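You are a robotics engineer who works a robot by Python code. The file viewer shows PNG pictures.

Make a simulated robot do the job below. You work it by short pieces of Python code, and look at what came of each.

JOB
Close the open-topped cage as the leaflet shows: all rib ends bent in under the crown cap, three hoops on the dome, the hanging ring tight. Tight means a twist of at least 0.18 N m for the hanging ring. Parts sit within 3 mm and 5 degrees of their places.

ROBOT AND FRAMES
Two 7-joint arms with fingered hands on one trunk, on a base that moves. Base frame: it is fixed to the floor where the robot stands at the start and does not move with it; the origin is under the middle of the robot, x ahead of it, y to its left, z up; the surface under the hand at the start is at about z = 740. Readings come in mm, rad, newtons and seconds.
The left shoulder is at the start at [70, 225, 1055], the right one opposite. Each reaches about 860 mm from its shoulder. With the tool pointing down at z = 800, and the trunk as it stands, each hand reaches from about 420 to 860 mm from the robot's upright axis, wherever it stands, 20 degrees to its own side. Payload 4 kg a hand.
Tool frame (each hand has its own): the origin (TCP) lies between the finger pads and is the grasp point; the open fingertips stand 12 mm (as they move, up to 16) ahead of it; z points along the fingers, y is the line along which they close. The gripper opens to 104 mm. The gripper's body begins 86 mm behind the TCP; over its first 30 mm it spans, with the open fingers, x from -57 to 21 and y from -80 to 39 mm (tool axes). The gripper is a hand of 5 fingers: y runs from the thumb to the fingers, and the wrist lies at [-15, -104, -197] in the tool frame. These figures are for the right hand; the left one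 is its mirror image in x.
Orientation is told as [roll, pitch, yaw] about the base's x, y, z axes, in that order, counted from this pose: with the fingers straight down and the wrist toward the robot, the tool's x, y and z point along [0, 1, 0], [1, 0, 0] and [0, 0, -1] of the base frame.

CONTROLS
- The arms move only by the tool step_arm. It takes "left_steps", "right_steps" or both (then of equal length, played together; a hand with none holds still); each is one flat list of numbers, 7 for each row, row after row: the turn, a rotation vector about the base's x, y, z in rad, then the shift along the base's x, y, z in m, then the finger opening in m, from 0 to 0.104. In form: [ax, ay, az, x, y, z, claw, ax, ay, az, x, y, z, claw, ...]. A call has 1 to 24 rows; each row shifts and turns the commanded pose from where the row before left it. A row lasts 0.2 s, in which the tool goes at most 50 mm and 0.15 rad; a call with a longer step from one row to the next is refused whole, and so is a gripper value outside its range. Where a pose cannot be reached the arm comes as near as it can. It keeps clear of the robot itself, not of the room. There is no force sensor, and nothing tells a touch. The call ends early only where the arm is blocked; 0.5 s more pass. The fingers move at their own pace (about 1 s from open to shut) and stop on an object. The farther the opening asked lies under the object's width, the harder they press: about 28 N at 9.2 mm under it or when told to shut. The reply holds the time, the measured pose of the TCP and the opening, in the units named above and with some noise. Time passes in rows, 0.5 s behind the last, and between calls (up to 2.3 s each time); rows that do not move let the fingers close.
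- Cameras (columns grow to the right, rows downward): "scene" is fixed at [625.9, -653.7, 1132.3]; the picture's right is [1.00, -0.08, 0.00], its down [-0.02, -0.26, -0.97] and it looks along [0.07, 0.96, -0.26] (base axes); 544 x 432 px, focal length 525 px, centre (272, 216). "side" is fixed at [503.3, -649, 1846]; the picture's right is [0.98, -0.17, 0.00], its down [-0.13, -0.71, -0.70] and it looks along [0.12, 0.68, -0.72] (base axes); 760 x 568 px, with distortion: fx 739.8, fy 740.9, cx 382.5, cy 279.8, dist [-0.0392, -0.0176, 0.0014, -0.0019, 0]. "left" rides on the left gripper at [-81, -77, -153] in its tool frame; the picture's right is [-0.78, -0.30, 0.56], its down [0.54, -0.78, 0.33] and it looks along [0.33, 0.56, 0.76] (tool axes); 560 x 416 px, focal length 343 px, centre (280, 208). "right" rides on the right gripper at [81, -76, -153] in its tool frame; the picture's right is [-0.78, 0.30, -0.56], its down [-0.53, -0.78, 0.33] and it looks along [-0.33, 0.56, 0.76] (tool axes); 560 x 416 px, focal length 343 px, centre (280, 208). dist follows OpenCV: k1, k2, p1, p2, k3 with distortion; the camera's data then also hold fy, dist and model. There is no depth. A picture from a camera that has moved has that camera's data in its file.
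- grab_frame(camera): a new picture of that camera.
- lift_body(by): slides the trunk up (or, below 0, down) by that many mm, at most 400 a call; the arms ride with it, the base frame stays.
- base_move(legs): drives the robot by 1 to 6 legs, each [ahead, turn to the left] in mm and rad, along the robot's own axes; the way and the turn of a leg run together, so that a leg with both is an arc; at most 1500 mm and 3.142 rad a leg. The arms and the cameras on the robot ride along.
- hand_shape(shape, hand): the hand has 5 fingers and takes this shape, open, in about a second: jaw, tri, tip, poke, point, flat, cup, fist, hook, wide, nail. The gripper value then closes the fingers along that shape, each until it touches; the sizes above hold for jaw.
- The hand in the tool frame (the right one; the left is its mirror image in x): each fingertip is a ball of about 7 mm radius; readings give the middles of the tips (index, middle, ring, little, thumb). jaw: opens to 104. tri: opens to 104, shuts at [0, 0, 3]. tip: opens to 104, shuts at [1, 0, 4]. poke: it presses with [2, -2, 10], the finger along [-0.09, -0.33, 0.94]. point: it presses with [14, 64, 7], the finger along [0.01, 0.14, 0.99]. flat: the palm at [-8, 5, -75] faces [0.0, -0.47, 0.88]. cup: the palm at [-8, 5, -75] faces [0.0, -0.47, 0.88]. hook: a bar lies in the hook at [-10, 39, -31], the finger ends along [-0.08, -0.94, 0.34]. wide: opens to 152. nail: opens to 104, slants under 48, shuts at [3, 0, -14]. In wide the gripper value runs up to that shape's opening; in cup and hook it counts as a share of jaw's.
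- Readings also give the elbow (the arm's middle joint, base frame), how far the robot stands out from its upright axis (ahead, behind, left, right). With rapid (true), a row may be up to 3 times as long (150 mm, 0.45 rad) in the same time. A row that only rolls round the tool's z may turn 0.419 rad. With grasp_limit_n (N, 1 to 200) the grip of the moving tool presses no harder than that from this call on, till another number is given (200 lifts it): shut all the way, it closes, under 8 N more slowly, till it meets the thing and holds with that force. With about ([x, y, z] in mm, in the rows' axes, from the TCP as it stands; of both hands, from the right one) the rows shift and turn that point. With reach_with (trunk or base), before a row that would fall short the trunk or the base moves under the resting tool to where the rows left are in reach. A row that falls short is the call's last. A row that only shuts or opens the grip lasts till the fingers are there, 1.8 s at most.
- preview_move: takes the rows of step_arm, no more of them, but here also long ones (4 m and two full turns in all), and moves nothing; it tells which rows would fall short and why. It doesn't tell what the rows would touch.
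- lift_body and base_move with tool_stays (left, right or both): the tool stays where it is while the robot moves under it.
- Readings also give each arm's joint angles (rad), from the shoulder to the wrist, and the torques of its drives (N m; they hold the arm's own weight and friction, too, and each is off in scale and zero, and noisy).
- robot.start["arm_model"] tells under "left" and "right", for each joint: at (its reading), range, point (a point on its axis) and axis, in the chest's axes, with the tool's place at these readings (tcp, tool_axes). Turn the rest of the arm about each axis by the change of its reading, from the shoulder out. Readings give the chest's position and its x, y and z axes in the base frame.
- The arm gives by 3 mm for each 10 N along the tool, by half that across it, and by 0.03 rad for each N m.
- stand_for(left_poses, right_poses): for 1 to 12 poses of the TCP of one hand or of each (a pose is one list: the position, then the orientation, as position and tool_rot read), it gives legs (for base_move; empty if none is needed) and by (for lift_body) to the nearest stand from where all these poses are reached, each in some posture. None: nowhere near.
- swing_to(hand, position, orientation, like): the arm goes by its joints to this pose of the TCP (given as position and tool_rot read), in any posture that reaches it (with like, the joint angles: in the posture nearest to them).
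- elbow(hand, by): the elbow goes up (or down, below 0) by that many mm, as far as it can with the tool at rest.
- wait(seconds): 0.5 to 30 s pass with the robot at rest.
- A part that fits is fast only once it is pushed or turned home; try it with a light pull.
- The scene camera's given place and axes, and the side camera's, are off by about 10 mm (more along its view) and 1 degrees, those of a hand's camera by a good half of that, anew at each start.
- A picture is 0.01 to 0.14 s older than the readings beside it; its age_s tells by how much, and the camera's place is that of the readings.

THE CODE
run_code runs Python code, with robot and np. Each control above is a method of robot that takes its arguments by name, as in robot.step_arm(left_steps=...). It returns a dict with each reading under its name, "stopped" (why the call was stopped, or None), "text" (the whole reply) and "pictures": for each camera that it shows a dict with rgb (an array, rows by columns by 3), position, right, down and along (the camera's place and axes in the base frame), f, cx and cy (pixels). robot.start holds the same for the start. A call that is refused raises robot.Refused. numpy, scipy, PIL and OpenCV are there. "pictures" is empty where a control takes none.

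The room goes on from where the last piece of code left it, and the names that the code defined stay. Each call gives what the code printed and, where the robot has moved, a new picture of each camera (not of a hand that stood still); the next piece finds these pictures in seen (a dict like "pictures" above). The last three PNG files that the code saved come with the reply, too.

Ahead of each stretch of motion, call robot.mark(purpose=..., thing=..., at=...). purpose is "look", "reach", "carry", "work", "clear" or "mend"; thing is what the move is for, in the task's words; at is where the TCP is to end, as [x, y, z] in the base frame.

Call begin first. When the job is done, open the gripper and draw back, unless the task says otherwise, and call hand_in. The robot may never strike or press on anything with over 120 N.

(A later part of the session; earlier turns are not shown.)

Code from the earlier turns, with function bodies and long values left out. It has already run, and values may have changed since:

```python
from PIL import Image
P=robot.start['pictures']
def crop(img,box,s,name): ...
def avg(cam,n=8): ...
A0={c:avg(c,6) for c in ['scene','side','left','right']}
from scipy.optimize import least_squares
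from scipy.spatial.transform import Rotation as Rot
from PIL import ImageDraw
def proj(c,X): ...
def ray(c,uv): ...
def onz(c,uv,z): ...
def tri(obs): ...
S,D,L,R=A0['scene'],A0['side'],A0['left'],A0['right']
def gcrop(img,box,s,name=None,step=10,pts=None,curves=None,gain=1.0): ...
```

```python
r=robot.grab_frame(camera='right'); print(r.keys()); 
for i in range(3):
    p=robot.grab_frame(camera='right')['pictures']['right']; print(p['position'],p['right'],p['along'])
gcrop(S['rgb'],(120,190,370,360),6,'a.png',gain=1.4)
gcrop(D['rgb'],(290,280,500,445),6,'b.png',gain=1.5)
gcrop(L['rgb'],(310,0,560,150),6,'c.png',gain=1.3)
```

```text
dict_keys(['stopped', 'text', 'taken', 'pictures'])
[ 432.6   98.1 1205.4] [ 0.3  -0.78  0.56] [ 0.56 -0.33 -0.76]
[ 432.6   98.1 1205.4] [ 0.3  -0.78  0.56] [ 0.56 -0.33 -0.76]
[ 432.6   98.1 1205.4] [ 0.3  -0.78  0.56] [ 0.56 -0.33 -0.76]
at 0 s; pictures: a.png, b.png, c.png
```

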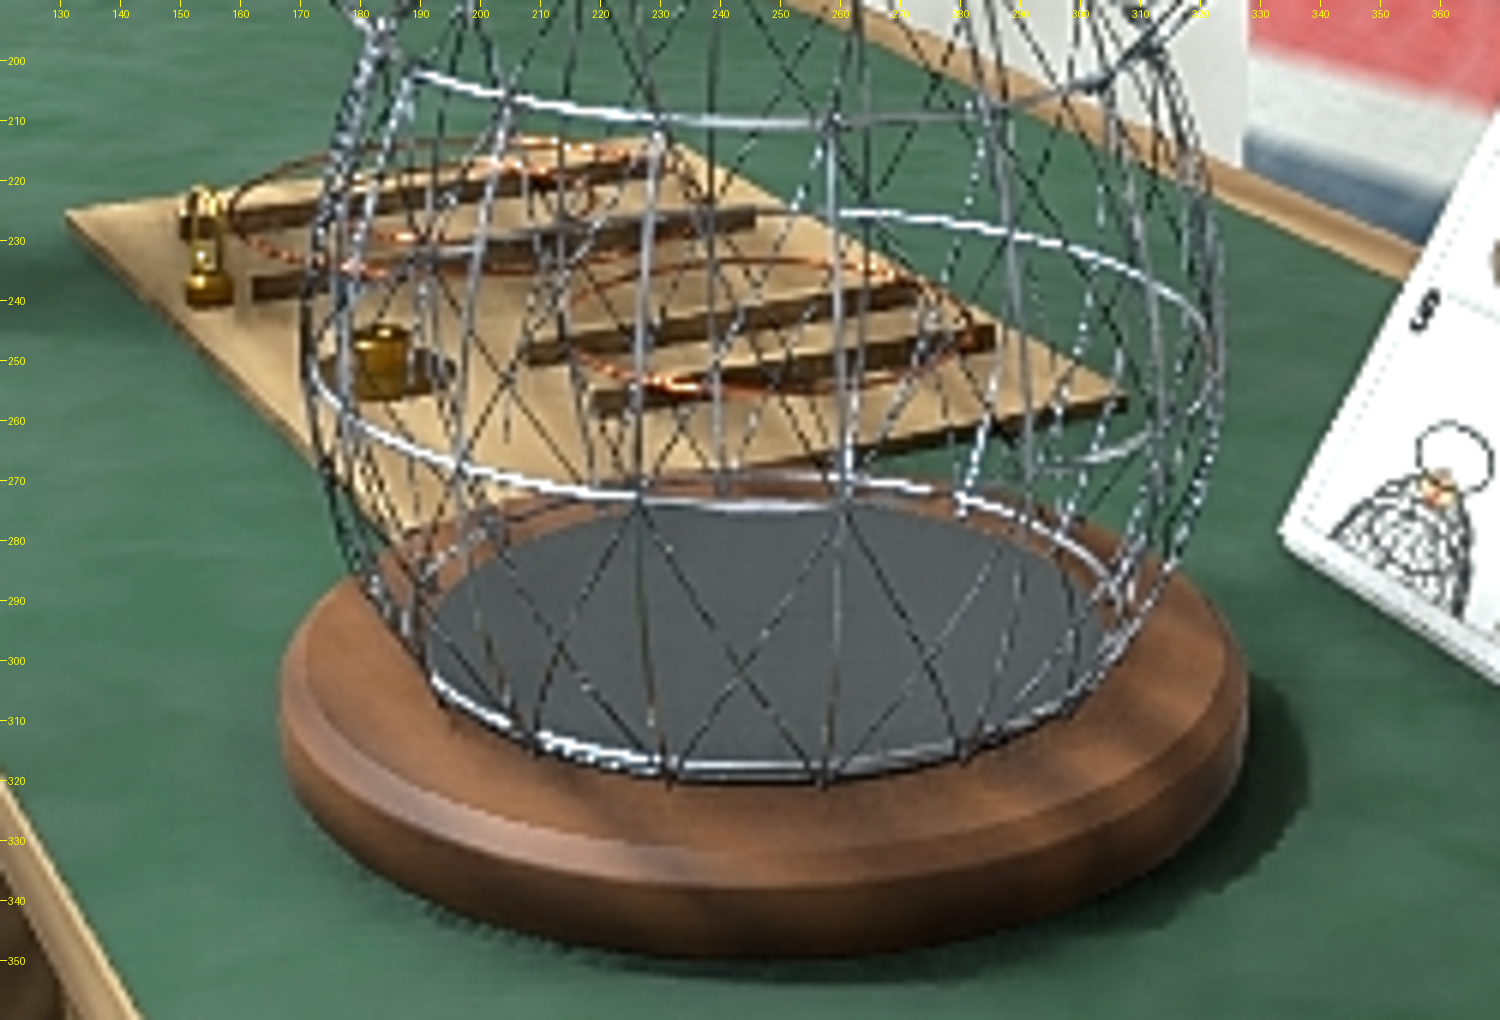

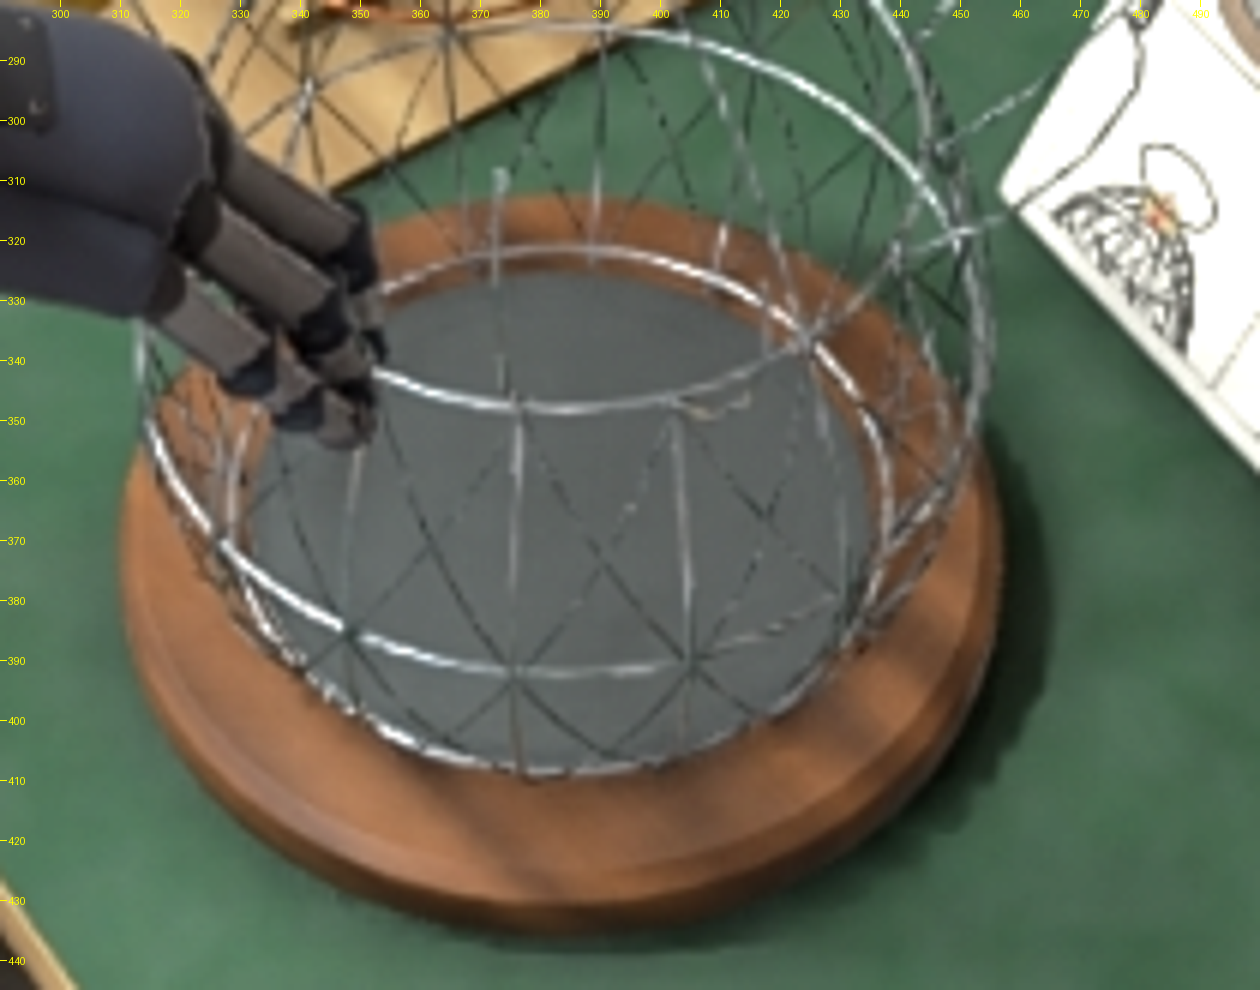

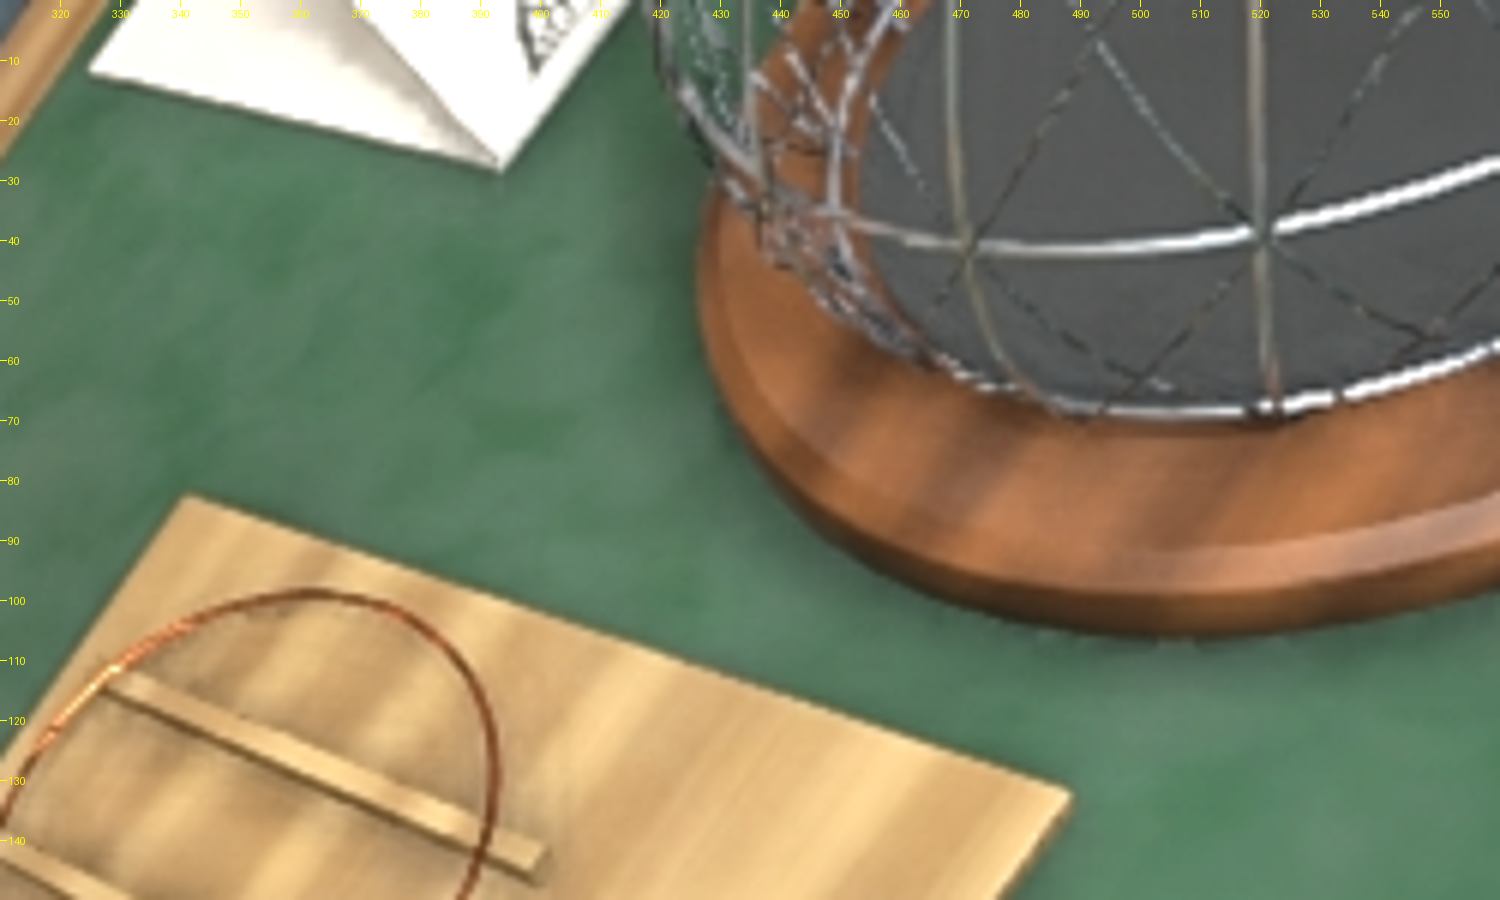

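```python
R0=np.array([[0,1,0],[1,0,0],[0,0,-1.]]).T
def toolR(rpy): return Rot.from_euler('xyz',rpy).as_matrix()@R0
def rpy_of(Rm): return Rot.from_matrix(Rm@R0.T).as_euler('xyz')
def tips(st,h):
    return np.array(st[h+'_position'])+np.array(st[h+'_fingertips'])@toolR(st[h+'_tool_rot']).T
st=robot.start
T=np.vstack([tips(st,'left'),tips(st,'right')])
print(T)
gcrop(S['rgb'],(50,40,220,160),8,'a.png',gain=1.8,pts=proj(S,T))
i1=gcrop(D['rgb'],(140,90,245,165),8,None,gain=1.8,pts=proj(D,T))
i2=gcrop(D['rgb'],(240,295,370,370),8,None,gain=1.8,pts=proj(D,T))
def vstack(ims,name):
    W=max(i.width for i in ims);H=sum(i.height for i in ims);o=Image.new('RGB',(W,H));y=0
    for i in ims:o.paste(i,(0,y));y+=i.height
    o.save(name)
def hstack(ims,name):
    W=sum(i.width for i in ims);H=max(i.height for i in ims);o=Image.new('RGB',(W,H));x=0
    for i in ims:o.paste(i,(x,0));x+=i.width
    o.save(name)
vstack([i1,i2],'b.png')
hstack([gcrop(L['rgb'],(170,140,370,416),3.5,None,gain=1.3,pts=proj(L,T[:5])),gcrop(R['rgb'],(190,140,390,416),3.5,None,gain=1.3,pts=proj(R,T[5:]))],'c.png')
```

```text
[[ 415.29  488.84 1069.3 ]
 [ 415.81  505.94 1067.7 ]
 [ 416.73  522.94 1072.3 ]
 [ 413.84  537.54 1091.9 ]
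 [ 298.5   494.86 1070.3 ]
 [ 567.5    23.86 1050.27]
 [ 568.91    7.07 1049.64]
 [ 568.23  -10.64 1053.  ]
 [ 566.52  -25.38 1072.07]
 [ 450.2    18.04 1051.44]]
at 0 s; pictures: a.png, b.png, c.png
```

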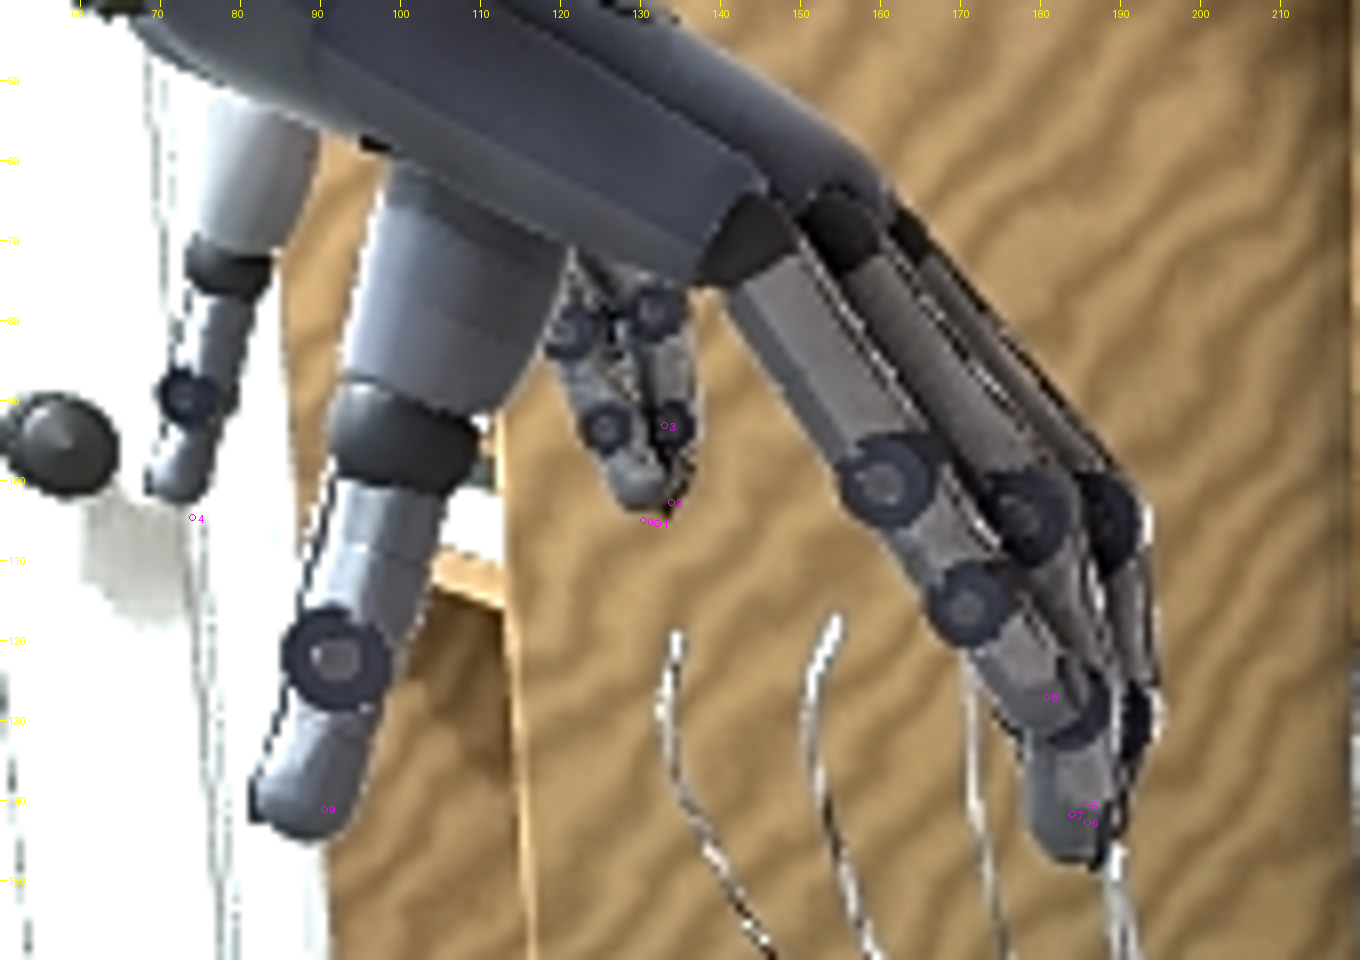

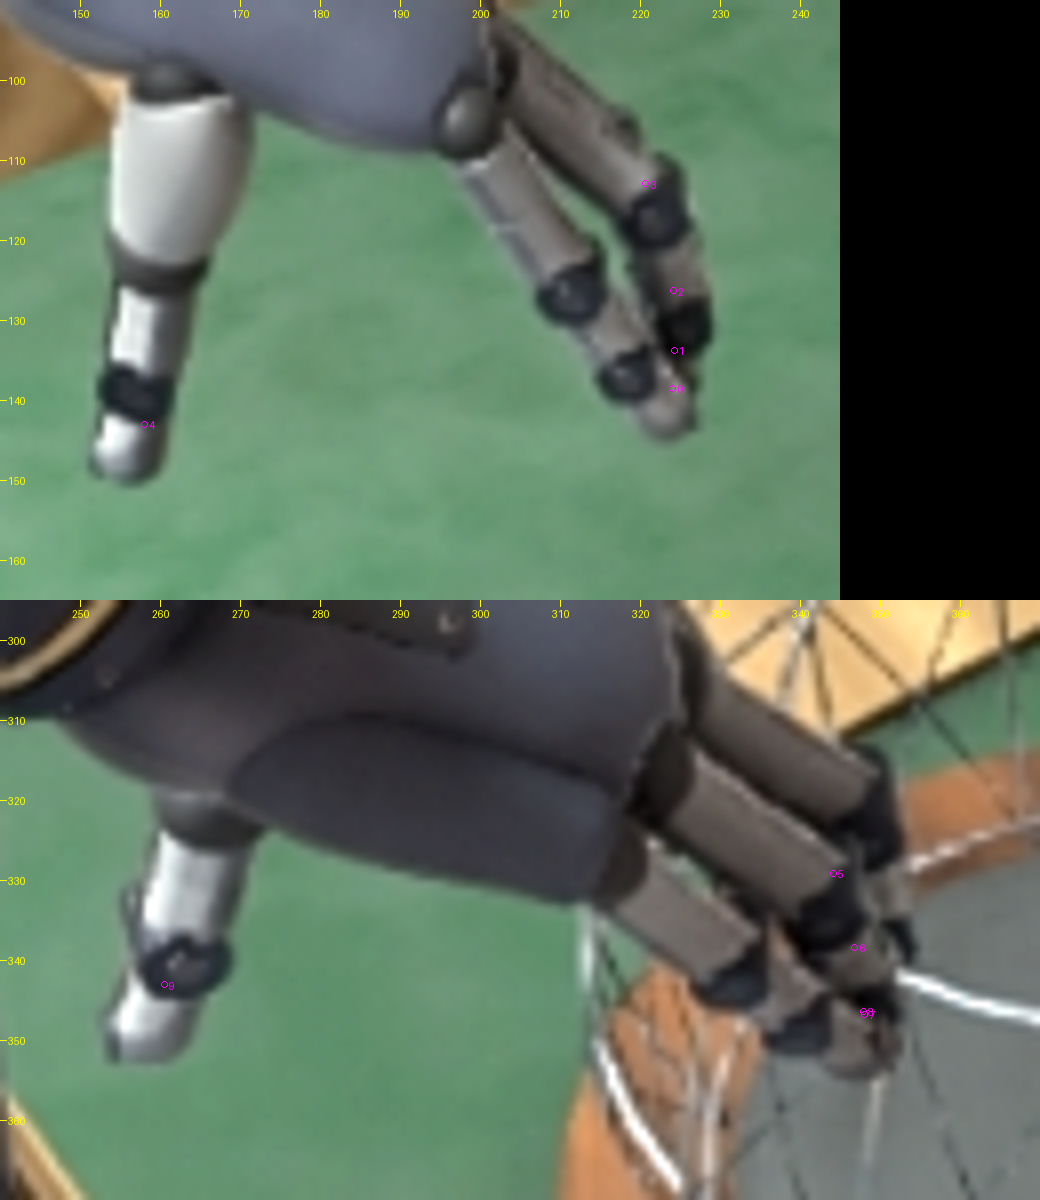

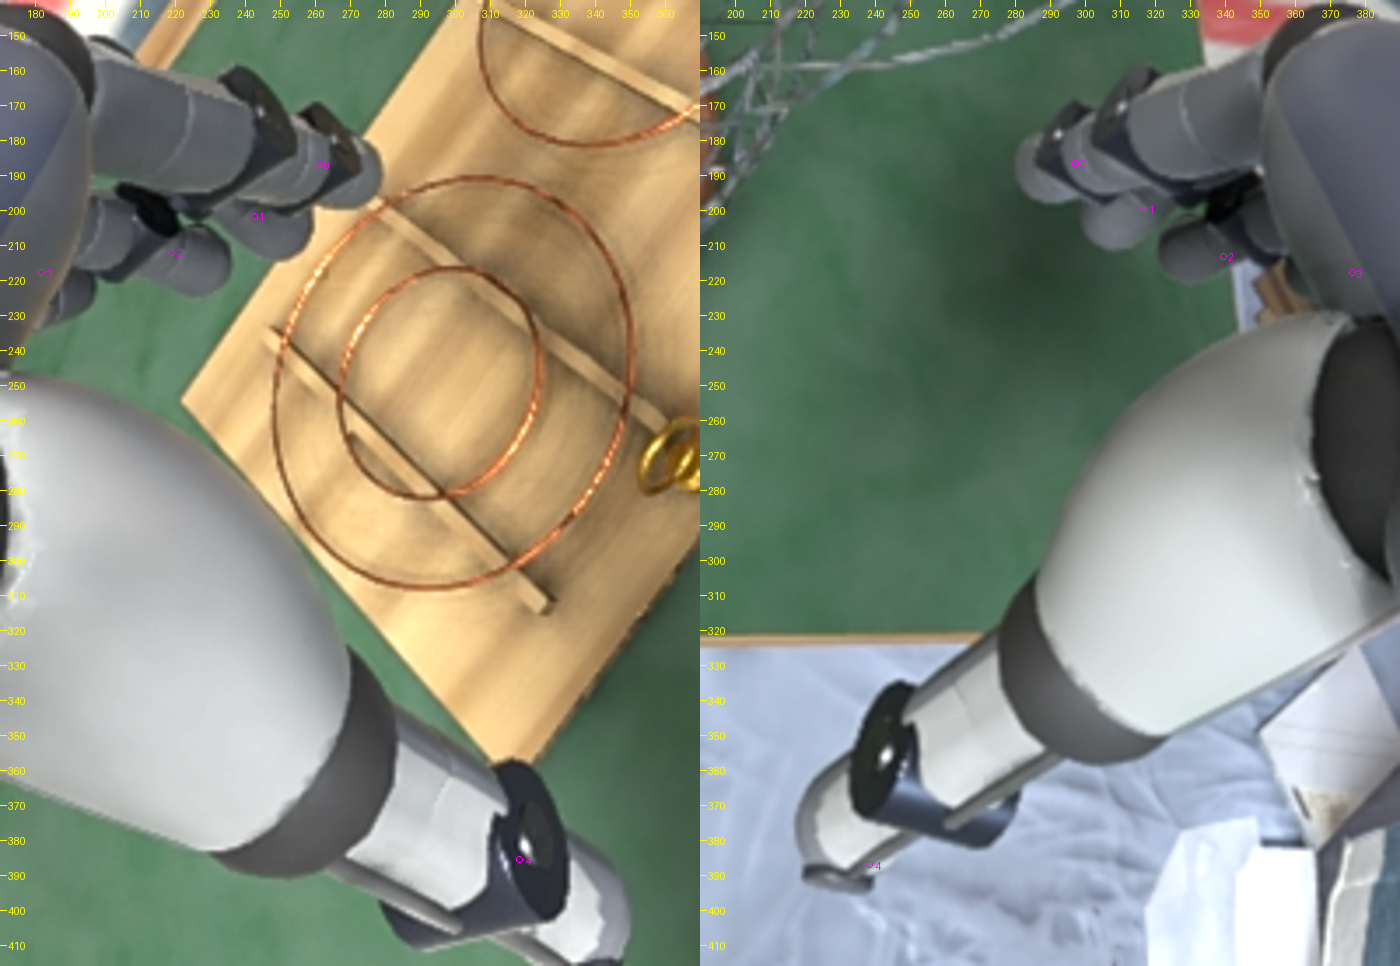

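```python
def c6(p,off,s): return (off[0]+p[0]/s,off[1]+p[1]/s)
sn=[(408,603),(470,578),(587,555),(718,547),(857,550),(983,563),(1085,583),(1138,610),(1150,650),(1098,683),(985,712),(830,720),(657,718),(510,697),(410,672),(378,632)]
sn=[c6(p,(120,90),6) for p in sn]
for z in (930,935,940):
    Q=np.array([onz(S,p,z) for p in sn]);c=Q.mean(0)
    print(z,c,np.linalg.norm((Q-c)[:,:2],axis=1).round(0),np.degrees(np.arctan2((Q-c)[:,1],(Q-c)[:,0])).round(0))
gcrop(R['rgb'],(0,0,240,270),5,'a.png',gain=1.4)
gcrop(R['rgb'],(70,0,400,140),4.5,'b.png',gain=1.0)
gcrop(D['rgb'],(440,170,730,480),4,'c.png',gain=1.0)
```

```text
930 [651.61 241.18 930.  ] [112. 115. 119. 116. 112. 110. 112. 111. 114. 117. 120. 113. 112. 108. 111. 112.] [ 161.  141.  117.   96.   73.   49.   27.    6.  -21.  -42.  -64.  -83. -106. -131. -152. -179.]
935 [650.97 219.06 935.  ] [110. 112. 116. 113. 109. 107. 109. 108. 111. 114. 117. 110. 109. 105. 109. 109.] [ 161.  141.  117.   96.   73.   49.   27.    6.  -21.  -42.  -64.  -83. -106. -131. -152. -179.]
940 [650.33 196.94 940.  ] [107. 109. 113. 110. 106. 104. 106. 106. 108. 111. 114. 108. 106. 103. 106. 106.] [ 161.  141.  117.   96.   73.   49.   27.    6.  -21.  -42.  -64.  -83. -106. -131. -152. -179.]
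at 0 s; pictures: a.png, b.png, c.png
```

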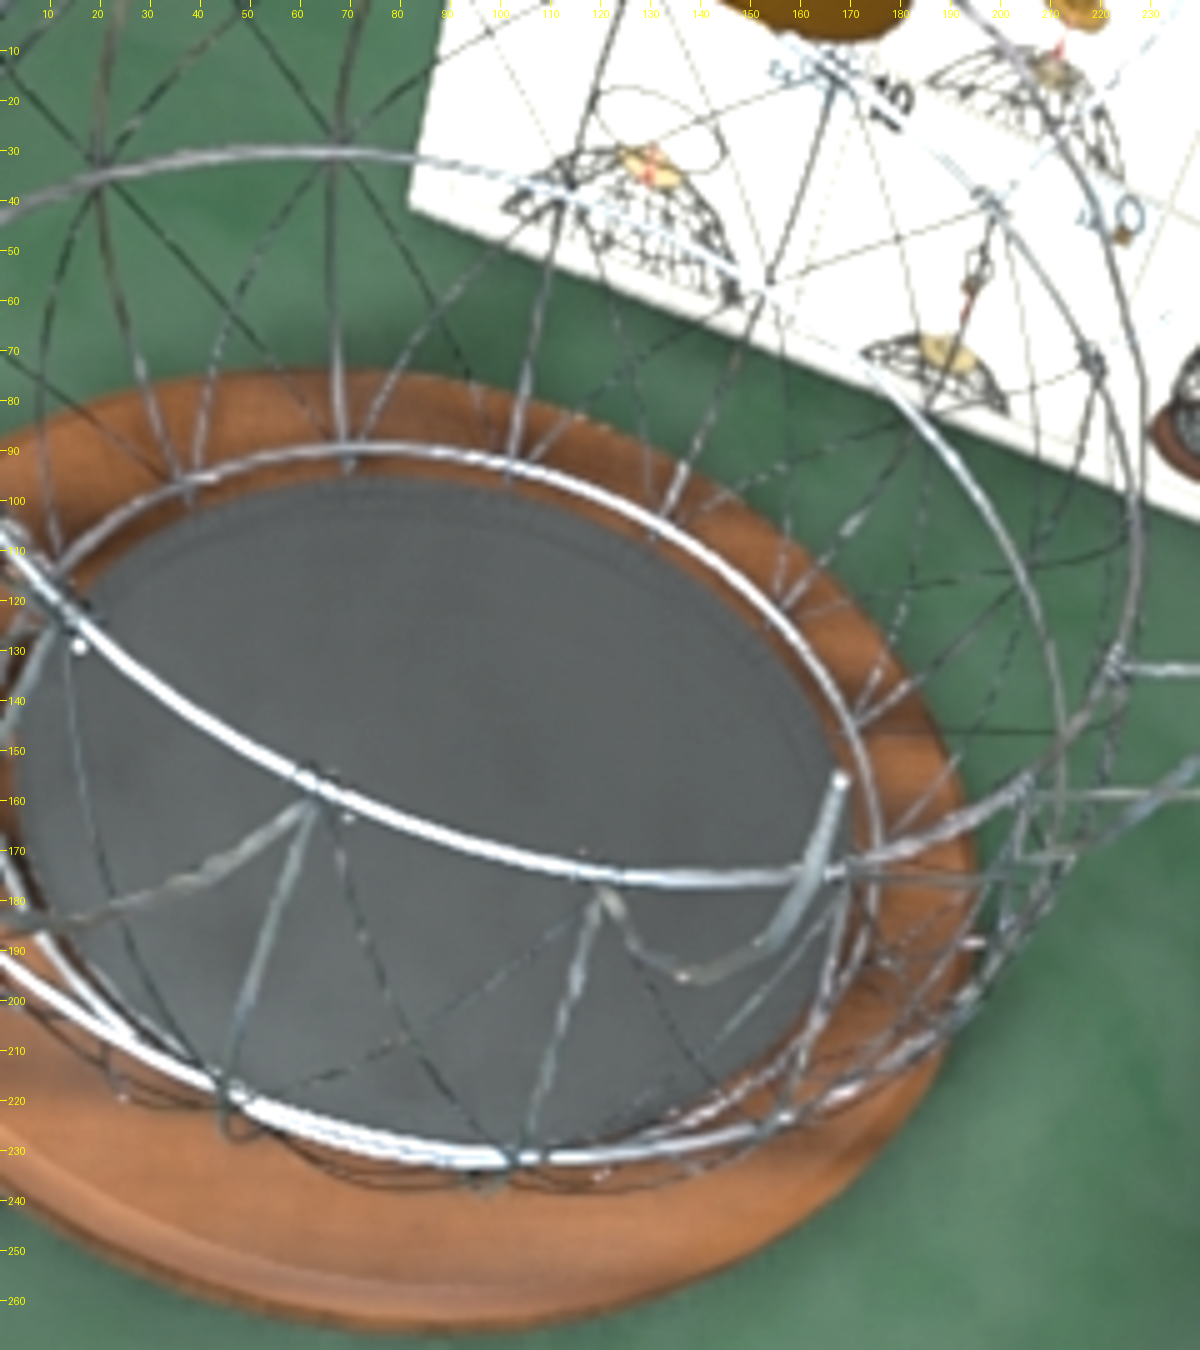

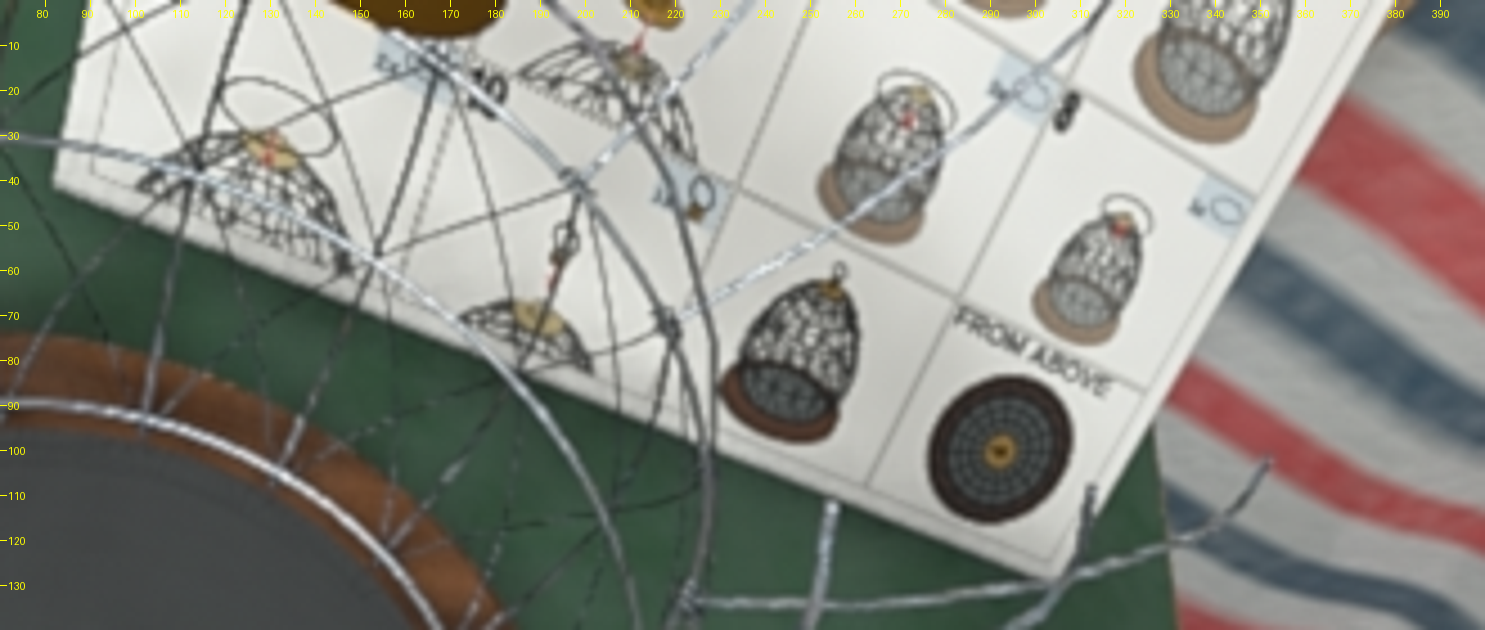

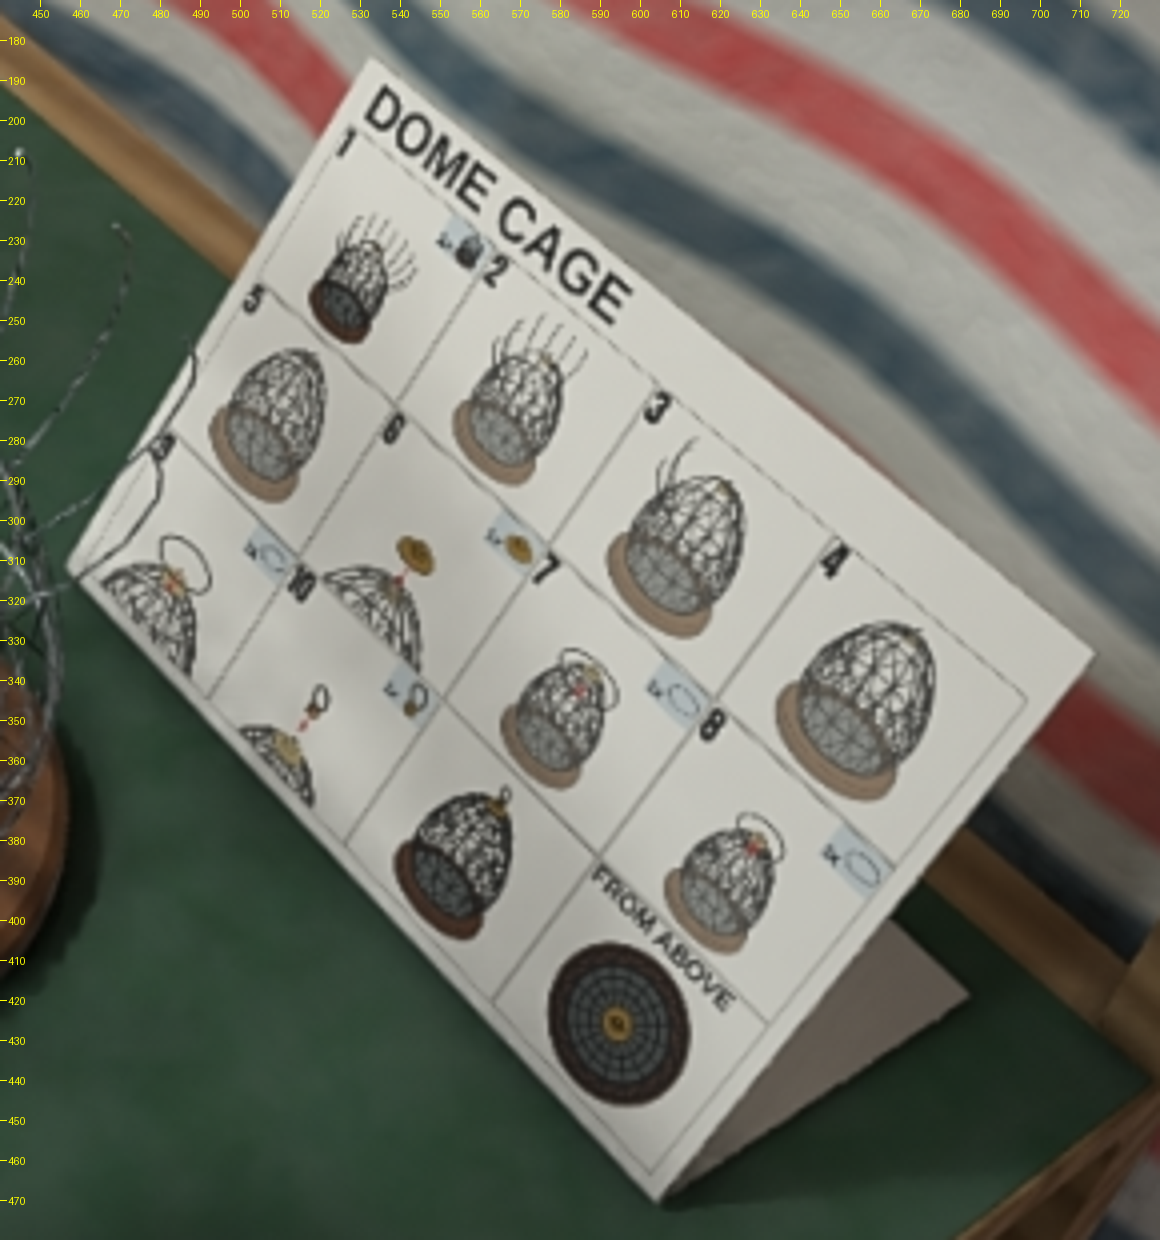

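```python
def corr_fixed(c,p):
    d=dict(c);Rm=Rot.from_rotvec(p[3:6]).as_matrix()
    d['position']=c['position']+p[:3]
    for k in('right','down','along'):d[k]=Rm@c[k]
    return d
def corr_hand(c,p):
    # correction given in the camera's own axes
    M=np.stack([c['right'],c['down'],c['along']],1)
    d=dict(c);d['position']=c['position']+M@p[:3]
    M2=M@Rot.from_rotvec(p[3:6]).as_matrix()
    d['right'],d['down'],d['along']=M2.T
    return d
VIEWS={'S':('scene',S),'D':('side',D),'L0':('left',L),'R0':('right',R)}
OBS=[] # (view, key, uv, sigma)
def add(v,key,uv,sg=0.5): OBS.append((v,key,np.array(uv,float),sg))
for k,p in zip([7,6,5,4,3,2,1,0,15,14,13,12,11,10,9,8],sn): add('S',('top',k),p,0.6)
for k,p in {6:(243,630),5:(345,548),4:(462,512),2:(733,520),0:(918,668),15:(938,782),14:(897,880),13:(810,970),12:(675,1030),11:(517,1038)}.items(): add('D',('top',k),c6(p,(290,175),6),0.6)
for k,p in {7:(72,612),8:(312,785),9:(600,878),10:(840,870),11:(1025,788),12:(1117,662),14:(1092,360),15:(993,205),0:(835,78)}.items(): add('R0',('top',k),c6(p,(0,0),5),0.8)
for k,p in {0:(765,290),1:(570,195),2:(338,150),3:(100,175),15:(928,412),14:(1025,570),9:(520,1158),8:(232,1095)}.items(): add('R0',('mid',k),c6(p,(0,0),5),0.8)
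for k,p in {0:(667,518),1:(515,465),2:(345,450),3:(185,485),15:(785,610),14:(855,720)}.items(): add('R0',('bot',k),c6(p,(0,0),5),0.8)
for k,p in {11:(638,497),12:(845,503),10:(462,467),3:(868,212)}.items(): add('S',('mid',k),c6(p,(120,190),6),0.6)
for k,p in {11:(668,768),12:(825,770)}.items(): add('S',('bot',k),c6(p,(120,190),6),0.6)
for k,p in {11:(515,672),12:(692,662),10:(352,632),4:(447,35),5:(307,95),3:(603,30)}.items(): add('D',('mid',k),c6(p,(290,280),6),0.6)
add('L0',('mid',5),c6((968,245),(310,0),6),0.8);add('L0',('mid',6),c6((1262,232),(310,0),6),0.8)
add('S',('axis','stud'),(247.8,114.9));add('D',('axis','stud'),(383.1,246.1))
add('S',('axis','disc'),(248.2,133.3));add('D',('axis','disc'),(383.8,258.7))
for v,uv in dict(S=(333.3,280),D=(456.5,311.75),L0=(393.3,28.7),R0=(82,41)).items(): add(v,('free','lbl'),uv,0.7)
for v,uv in dict(S=(515.1,397.3),D=(604.3,471.3),R0=(304.7,128.9)).items(): add(v,('free','lbr'),uv,0.7)
for v,uv in dict(S=(404,142.2),D=(532.75,184.5)).items(): add(v,('free','ltl'),uv)
for v,uv in dict(S=(307.8,256.3),D=(427.5,267.8),L0=(341.2,82.2)).items(): add(v,('free','B1'),uv)
for v,uv in dict(S=(233,213.8),D=(326.3,172.8),L0=(221.7,254.3)).items(): add(v,('free','B2'),uv)
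for v,uv in dict(S=(183.7,244.7),D=(296.7,270.2),L0=(395.25,196.75)).items(): add(v,('free','cap'),uv)
for v,i,uv in [('S',9,(88.1,138.8)),('S',7,(183.75,141.9)),('S',4,(72.3,99)),('S',0,(129.75,100.3)),('D',4,(155.9,146.5)),('D',0,(223.1,141.3)),('D',9,(258.75,347.5)),('D',7,(347.3,350))]: add(v,('known',tuple(T[i])),uv,0.8)
for v,i,uv in [('L0',0,(269.1,189.1)),('L0',1,(249.1,204.3)),('L0',2,(225.7,214.3)),('L0',4,(335.1,401.4)),('R0',5,(290,188)),('R0',6,(309.1,201.1)),('R0',7,(331.4,210.6)),('R0',9,(232.3,375.7))]: add(v,('known',tuple(T[i])),uv,1.5)
PAR={'cxy':np.array([650,160.]),'ph':np.array([5.]),'top':np.array([103,948.]),'mid':np.array([120,860.]),'bot':np.array([100,775.]),'stud':np.array([1072.]),'disc':np.array([1044.])}
for c in['scene','side','left','right']:PAR[c]=np.zeros(6)
def getcam(v,P=None):
    P=P or PAR
    n,c=VIEWS[v]
    c=corr_fixed(c,P[n]) if n in('scene','side') else corr_hand(c,P[n])
    if 'e_'+v in P: c=corr_hand(c,P['e_'+v])
    return c
def point(key,P):
    t,k=key
    if t in('top','mid','bot'):
        a=np.radians(P['ph'][0]+22.5*k);r,z=P[t];return np.array([P['cxy'][0]+r*np.cos(a),P['cxy'][1]+r*np.sin(a),z])
    if t=='axis':return np.array([*P['cxy'],P[k][0]])
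    if t=='free':return P['f_'+k]
    if t=='known':return np.array(k)
def BA(show=True):
    for v,key,uv,sg in OBS:
        if key[0]=='free' and 'f_'+key[1] not in PAR:
            PAR['f_'+key[1]]=tri([(getcam(v2),uv2) for v2,k2,uv2,_ in OBS if k2==key])[0]
    for v,(n,c) in VIEWS.items():
        if n in('left','right') and 'e_'+v not in PAR: PAR['e_'+v]=np.zeros(6)
    keys=list(PAR);sz=[len(PAR[k]) for k in keys]
    def unpack(x):
        o={};i=0
        for k,s in zip(keys,sz):o[k]=x[i:i+s];i+=s
        return o
    def res(x):
        P=unpack(x);cams={v:getcam(v,P) for v in VIEWS};r=[]
        for v,key,uv,sg in OBS:r.append((proj(cams[v],point(key,P))[0]-uv)/sg)
        for c in('scene','side'):r.append(P[c]/np.array([10,10,10,.015,.015,.015]))
        for c in('left','right'):r.append(P[c]/np.array([5,5,5,.008,.008,.008]))
        for k in P:
            if k.startswith('e_'):r.append(P[k]/np.array([.6,.6,.6,.002,.002,.002]))
        return np.concatenate(r)
    x0=np.concatenate([PAR[k] for k in keys])
    s=least_squares(res,x0,loss='soft_l1',f_scale=2,x_scale='jac')
    PAR.update(unpack(s.x))
    cov=np.linalg.inv(s.jac.T@s.jac);sd=unpack(np.sqrt(np.diag(cov)))
    if show:
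        for k in keys:
            if not k.startswith('e_'):print(k,np.round(PAR[k],4).tolist(),np.round(sd[k],3).tolist())
        r=res(s.x)
        for i,(v,key,uv,sg) in enumerate(OBS):
            if np.abs(r[2*i:2*i+2]).max()>2.2:print('out',v,key,r[2*i:2*i+2]*sg)
        print('rms',np.sqrt(np.mean(r**2)))
BA()
```

```text
cxy [651.593, 170.1987] [0.811, 0.792]
ph [6.3338] [0.126]
top [101.6563, 945.1212] [0.42, 0.863]
mid [122.2556, 857.6478] [0.502, 1.181]
bot [100.5234, 778.0121] [0.67, 1.567]
stud [1068.3898] [0.899]
disc [1040.8443] [0.885]
scene [1.1118, 10.8488, 2.7838, -0.0077, -0.0131, 0.0023] [1.649, 3.117, 1.735, 0.002, 0.002, 0.002]
side [0.2693, 6.0618, -3.7455, 0.0032, 0.0006, -0.0037] [2.626, 2.421, 3.839, 0.002, 0.002, 0.002]
left [-4.542, -2.8317, 8.0033, -0.0043, -0.0044, 0.0046] [1.04, 1.192, 1.369, 0.004, 0.004, 0.003]
right [6.9687, 1.5543, -10.8116, 0.0052, -0.0127, 0.0073] [0.879, 0.978, 1.215, 0.003, 0.003, 0.003]
f_lbl [821.5398, 296.8746, 743.2104] [1.883, 1.64, 2.234]
f_lbr [979.3662, -91.9629, 742.6232] [2.442, 1.772, 2.239]
f_ltl [957.8596, 348.2299, 1004.897] [2.302, 2.842, 1.662]
f_B1 [789.7962, 421.2754, 748.8538] [1.795, 1.87, 2.231]
f_B2 [624.6341, 784.4076, 745.1424] [2.071, 3.706, 2.889]
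f_cap [520.3778, 448.3056, 766.9976] [1.036, 1.368, 1.803]
out S ('top', 6) [ 1.7  -0.71]
out R0 ('top', 8) [1.82 1.76]
out R0 ('top', 0) [ 0.37 -2.52]
out S ('free', 'B2') [-1.17 -0.16]
rms 0.8660443624653689
at 0 s; pictures: none, as the robot has not moved
```

```python
C=PAR['cxy'].copy();PH=PAR['ph'][0]
def er(k):
    a=np.radians(PH+22.5*k);return np.array([np.cos(a),np.sin(a),0])
def et(k):
    a=np.radians(PH+22.5*k);return np.array([-np.sin(a),np.cos(a),0])
def rz(k,r,z): return np.array([C[0],C[1],0])+er(k)*r+np.array([0,0,z])
def onrib(c,uv,k):
    d=ray(c,uv);n=et(k);t=(np.array([*C,0])-c['position'])@n/(d@n);X=c['position']+t*d
    return np.array([(X-np.array([*C,0]))@er(k),X[2]])
Sc,Dc,Lc,Rc=[getcam(v) for v in('S','D','L0','R0')]
H=PAR['top'].copy()
def show(c,k,pts,off,s):
    Q=np.array([onrib(c,c6(p,off,s),k) for p in pts]);print(k,Q.round(1).tolist())
    d=Q-H;print('   dist',np.linalg.norm(d,axis=1).round(1),'ang from vertical (out +)',np.degrees(np.arctan2(d[:,0],d[:,1])).round(1))
show(Sc,8,[(378,632),(270,545),(150,405),(92,300),(77,235),(88,178)],(120,90),6)
show(Sc,7,[(408,603),(330,590),(232,410),(192,280),(188,215),(208,163)],(120,90),6)
show(Sc,15,[(1150,650),(1260,535),(1350,410),(1405,280),(1410,230),(1390,175)],(120,90),6)
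show(Sc,1,[(1085,583),(1130,470),(1175,320),(1192,180),(1185,140),(1167,104)],(120,90),6)
show(Sc,5,[(587,555),(605,470),(630,400),(660,330),(690,280),(720,245),(745,243)],(120,90),6)
show(Sc,13,[(985,712),(955,550),(920,450),(880,350),(840,285),(815,260),(790,250)],(120,90),6)
show(Dc,13,[(810,970),(770,860),(715,715),(670,610),(630,555),(588,519)],(290,175),6)
show(Dc,5,[(345,548),(360,495),(410,452),(460,437),(490,440),(533,470)],(290,175),6)
show(Dc,0,[(918,668),(990,590),(1055,475),(1090,390),(1096,335),(1073,308)],(290,175),6)
# disc radius
for p in [(690,260),(848,260)]: print(onrib(Sc,c6(p,(120,90),6),0), onrib(Sc,c6(p,(120,90),6),15))
```

```text
8 [[101.9, 945.9], [128.4, 969.5], [156.4, 1006.0], [169.1, 1032.3], [171.8, 1048.3], [168.4, 1062.2]]
   dist [  0.9  36.2  81.8 110.2 124.8 134.7] ang from vertical (out +) [16.2 47.6 42.  37.7 34.2 29.7]
7 [[100.7, 944.7], [123.1, 947.0], [149.3, 995.1], [159.1, 1029.7], [159.3, 1046.9], [153.0, 1060.7]]
   dist [  1.   21.5  69.  102.2 117.  126.5] ang from vertical (out +) [-113.1   85.    43.6   34.2   29.6   23.9]
15 [[101.8, 944.5], [128.8, 976.2], [149.9, 1009.2], [161.7, 1042.0], [162.2, 1054.2], [156.7, 1067.4]]
   dist [  0.7  41.3  80.2 114.  124.8 134.1] ang from vertical (out +) [172.   41.1  37.   31.8  29.   24.2]
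1 [[103.6, 944.9], [118.2, 975.9], [132.3, 1017.3], [136.5, 1056.0], [133.6, 1067.0], [126.9, 1077.0]]
   dist [  2.   35.   78.4 116.2 126.  134.2] ang from vertical (out +) [95.  28.3 23.  17.5 14.7 10.8]
5 [[103.8, 944.6], [91.8, 971.6], [76.2, 994.0], [58.4, 1015.8], [41.5, 1031.2], [25.2, 1042.2], [12.1, 1044.0]]
   dist [  2.2  28.3  55.1  82.8 105.1 123.6 133.4] ang from vertical (out +) [102.6 -20.3 -27.5 -31.5 -34.9 -38.2 -42.2]
13 [[101.7, 944.2], [87.7, 981.0], [71.8, 1002.8], [53.4, 1024.6], [34.7, 1038.3], [22.7, 1043.3], [10.5, 1044.5]]
   dist [  1.   38.5  64.9  93.  114.8 125.9 134.8] ang from vertical (out +) [178.  -21.3 -27.4 -31.3 -35.7 -38.8 -42.5]
13 [[102.5, 947.5], [85.1, 975.7], [61.8, 1011.3], [43.2, 1035.0], [27.2, 1042.3], [10.2, 1042.4]]
   dist [  2.6  34.7  77.2 107.2 122.5 133.5] ang from vertical (out +) [ 20.3 -28.4 -31.1 -33.  -37.5 -43.2]
5 [[98.8, 948.1], [90.3, 975.6], [66.0, 1010.1], [43.4, 1032.2], [30.4, 1040.6], [12.4, 1043.1]]
   dist [  4.1  32.5  74.1 104.8 119.1 132.5] ang from vertical (out +) [-43.4 -20.5 -28.8 -33.8 -36.7 -42.4]
0 [[103.4, 947.7], [123.0, 972.9], [138.9, 1012.4], [146.4, 1041.6], [146.3, 1061.3], [138.8, 1072.6]]
   dist [  3.1  35.   76.9 106.4 124.4 132.8] ang from vertical (out +) [34.9 37.5 28.9 24.8 21.  16.2]
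[ -20.3  1041.05] [ -20.97 1040.11]
[  20.59 1040.73] [  20.84 1041.66]
at 0 s; pictures: none, as the robot has not moved
```

```python
from scipy.interpolate import CubicSpline
from scipy import ndimage as ndi
prof=np.array([(101.7,945.1),(90.5,974),(75,998.5),(57,1019.5),(39,1035),(24,1042.7),(11,1044)])
sl=np.r_[0,np.cumsum(np.linalg.norm(np.diff(prof,axis=0),axis=1))];PS=CubicSpline(sl,prof);print(sl)
def rot2(d,th):
    a=np.radians(th);d=np.atleast_2d(d)
    return np.stack([d[:,0]*np.cos(a)+d[:,1]*np.sin(a),-d[:,0]*np.sin(a)+d[:,1]*np.cos(a)],1)
def ribrz(th,s): return H+rot2(PS(s)-H,th)
def rib3(k,th,s=None):
    s=np.linspace(10,sl[-1],40) if s is None else s
    q=ribrz(th,s);return np.array([C[0],C[1],0])+q[:,:1]*er(k)+q[:,1:]*np.array([0,0,1.])
def ridge(img,sg=0.8):
    f=img.astype(float);o=0
    for ch in range(3):
        g=f[...,ch]
        a=ndi.gaussian_filter(g,sg,order=(0,2));b=ndi.gaussian_filter(g,sg,order=(2,0));c=ndi.gaussian_filter(g,sg,order=(1,1))
        o=o+np.abs((a+b)/2)+np.sqrt(((a-b)/2)**2+c*c)
    return np.sqrt(o/3)
def samp(im,uv): return ndi.map_coordinates(im,[uv[:,1]-0.5,uv[:,0]-0.5],order=1,cval=np.nan)
def fitribs(cams,ths=np.arange(-8,85,0.5),ks=range(16),ret=False):
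    rs=[ridge(c['rgb']) for c in cams];out={}
    for k in ks:
        sc=[]
        for th in ths:
            X=rib3(k,th);v=0
            for c,rr in zip(cams,rs):
                s=samp(rr,proj(c,X));m=np.nanmedian(rr)
                v+=np.nansum(s-m)/len(s)
            sc.append(v)
        sc=np.array(sc);out[k]=ths[sc.argmax()]
    return out
TH=fitribs([Sc,Dc,Rc],ths=np.arange(40,85,0.5));TH[5]=TH[13]=0;print(TH)
cv=[rib3(k,TH[k],np.linspace(0,sl[-1],14)) for k in range(16)]
gcrop(Sc['rgb'],(120,90,370,230),6,'a.png',gain=1.3,curves=[proj(Sc,x) for x in cv],pts=[proj(Sc,x)[-1] for x in cv])
gcrop(Dc['rgb'],(260,175,500,370),6,'b.png',gain=1.4,curves=[proj(Dc,x) for x in cv],pts=[proj(Dc,x)[-1] for x in cv])
gcrop(Rc['rgb'],(0,0,380,280),3.5,'c.png',gain=1.4,curves=[proj(Rc,x) for x in cv],pts=[proj(Rc,x)[-1] for x in cv])
```

```text
[  0.    30.99  59.99  87.64 111.4  128.26 141.32]
{0: np.float64(59.0), 1: np.float64(53.0), 2: np.float64(46.5), 3: np.float64(55.5), 4: np.float64(57.5), 5: 0, 6: np.float64(47.0), 7: np.float64(47.0), 8: np.float64(71.5), 9: np.float64(63.5), 10: np.float64(50.5), 11: np.float64(57.0), 12: np.float64(70.5), 13: 0, 14: np.float64(67.0), 15: np.float64(67.0)}
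at 0 s; pictures: a.png, b.png, c.png
```

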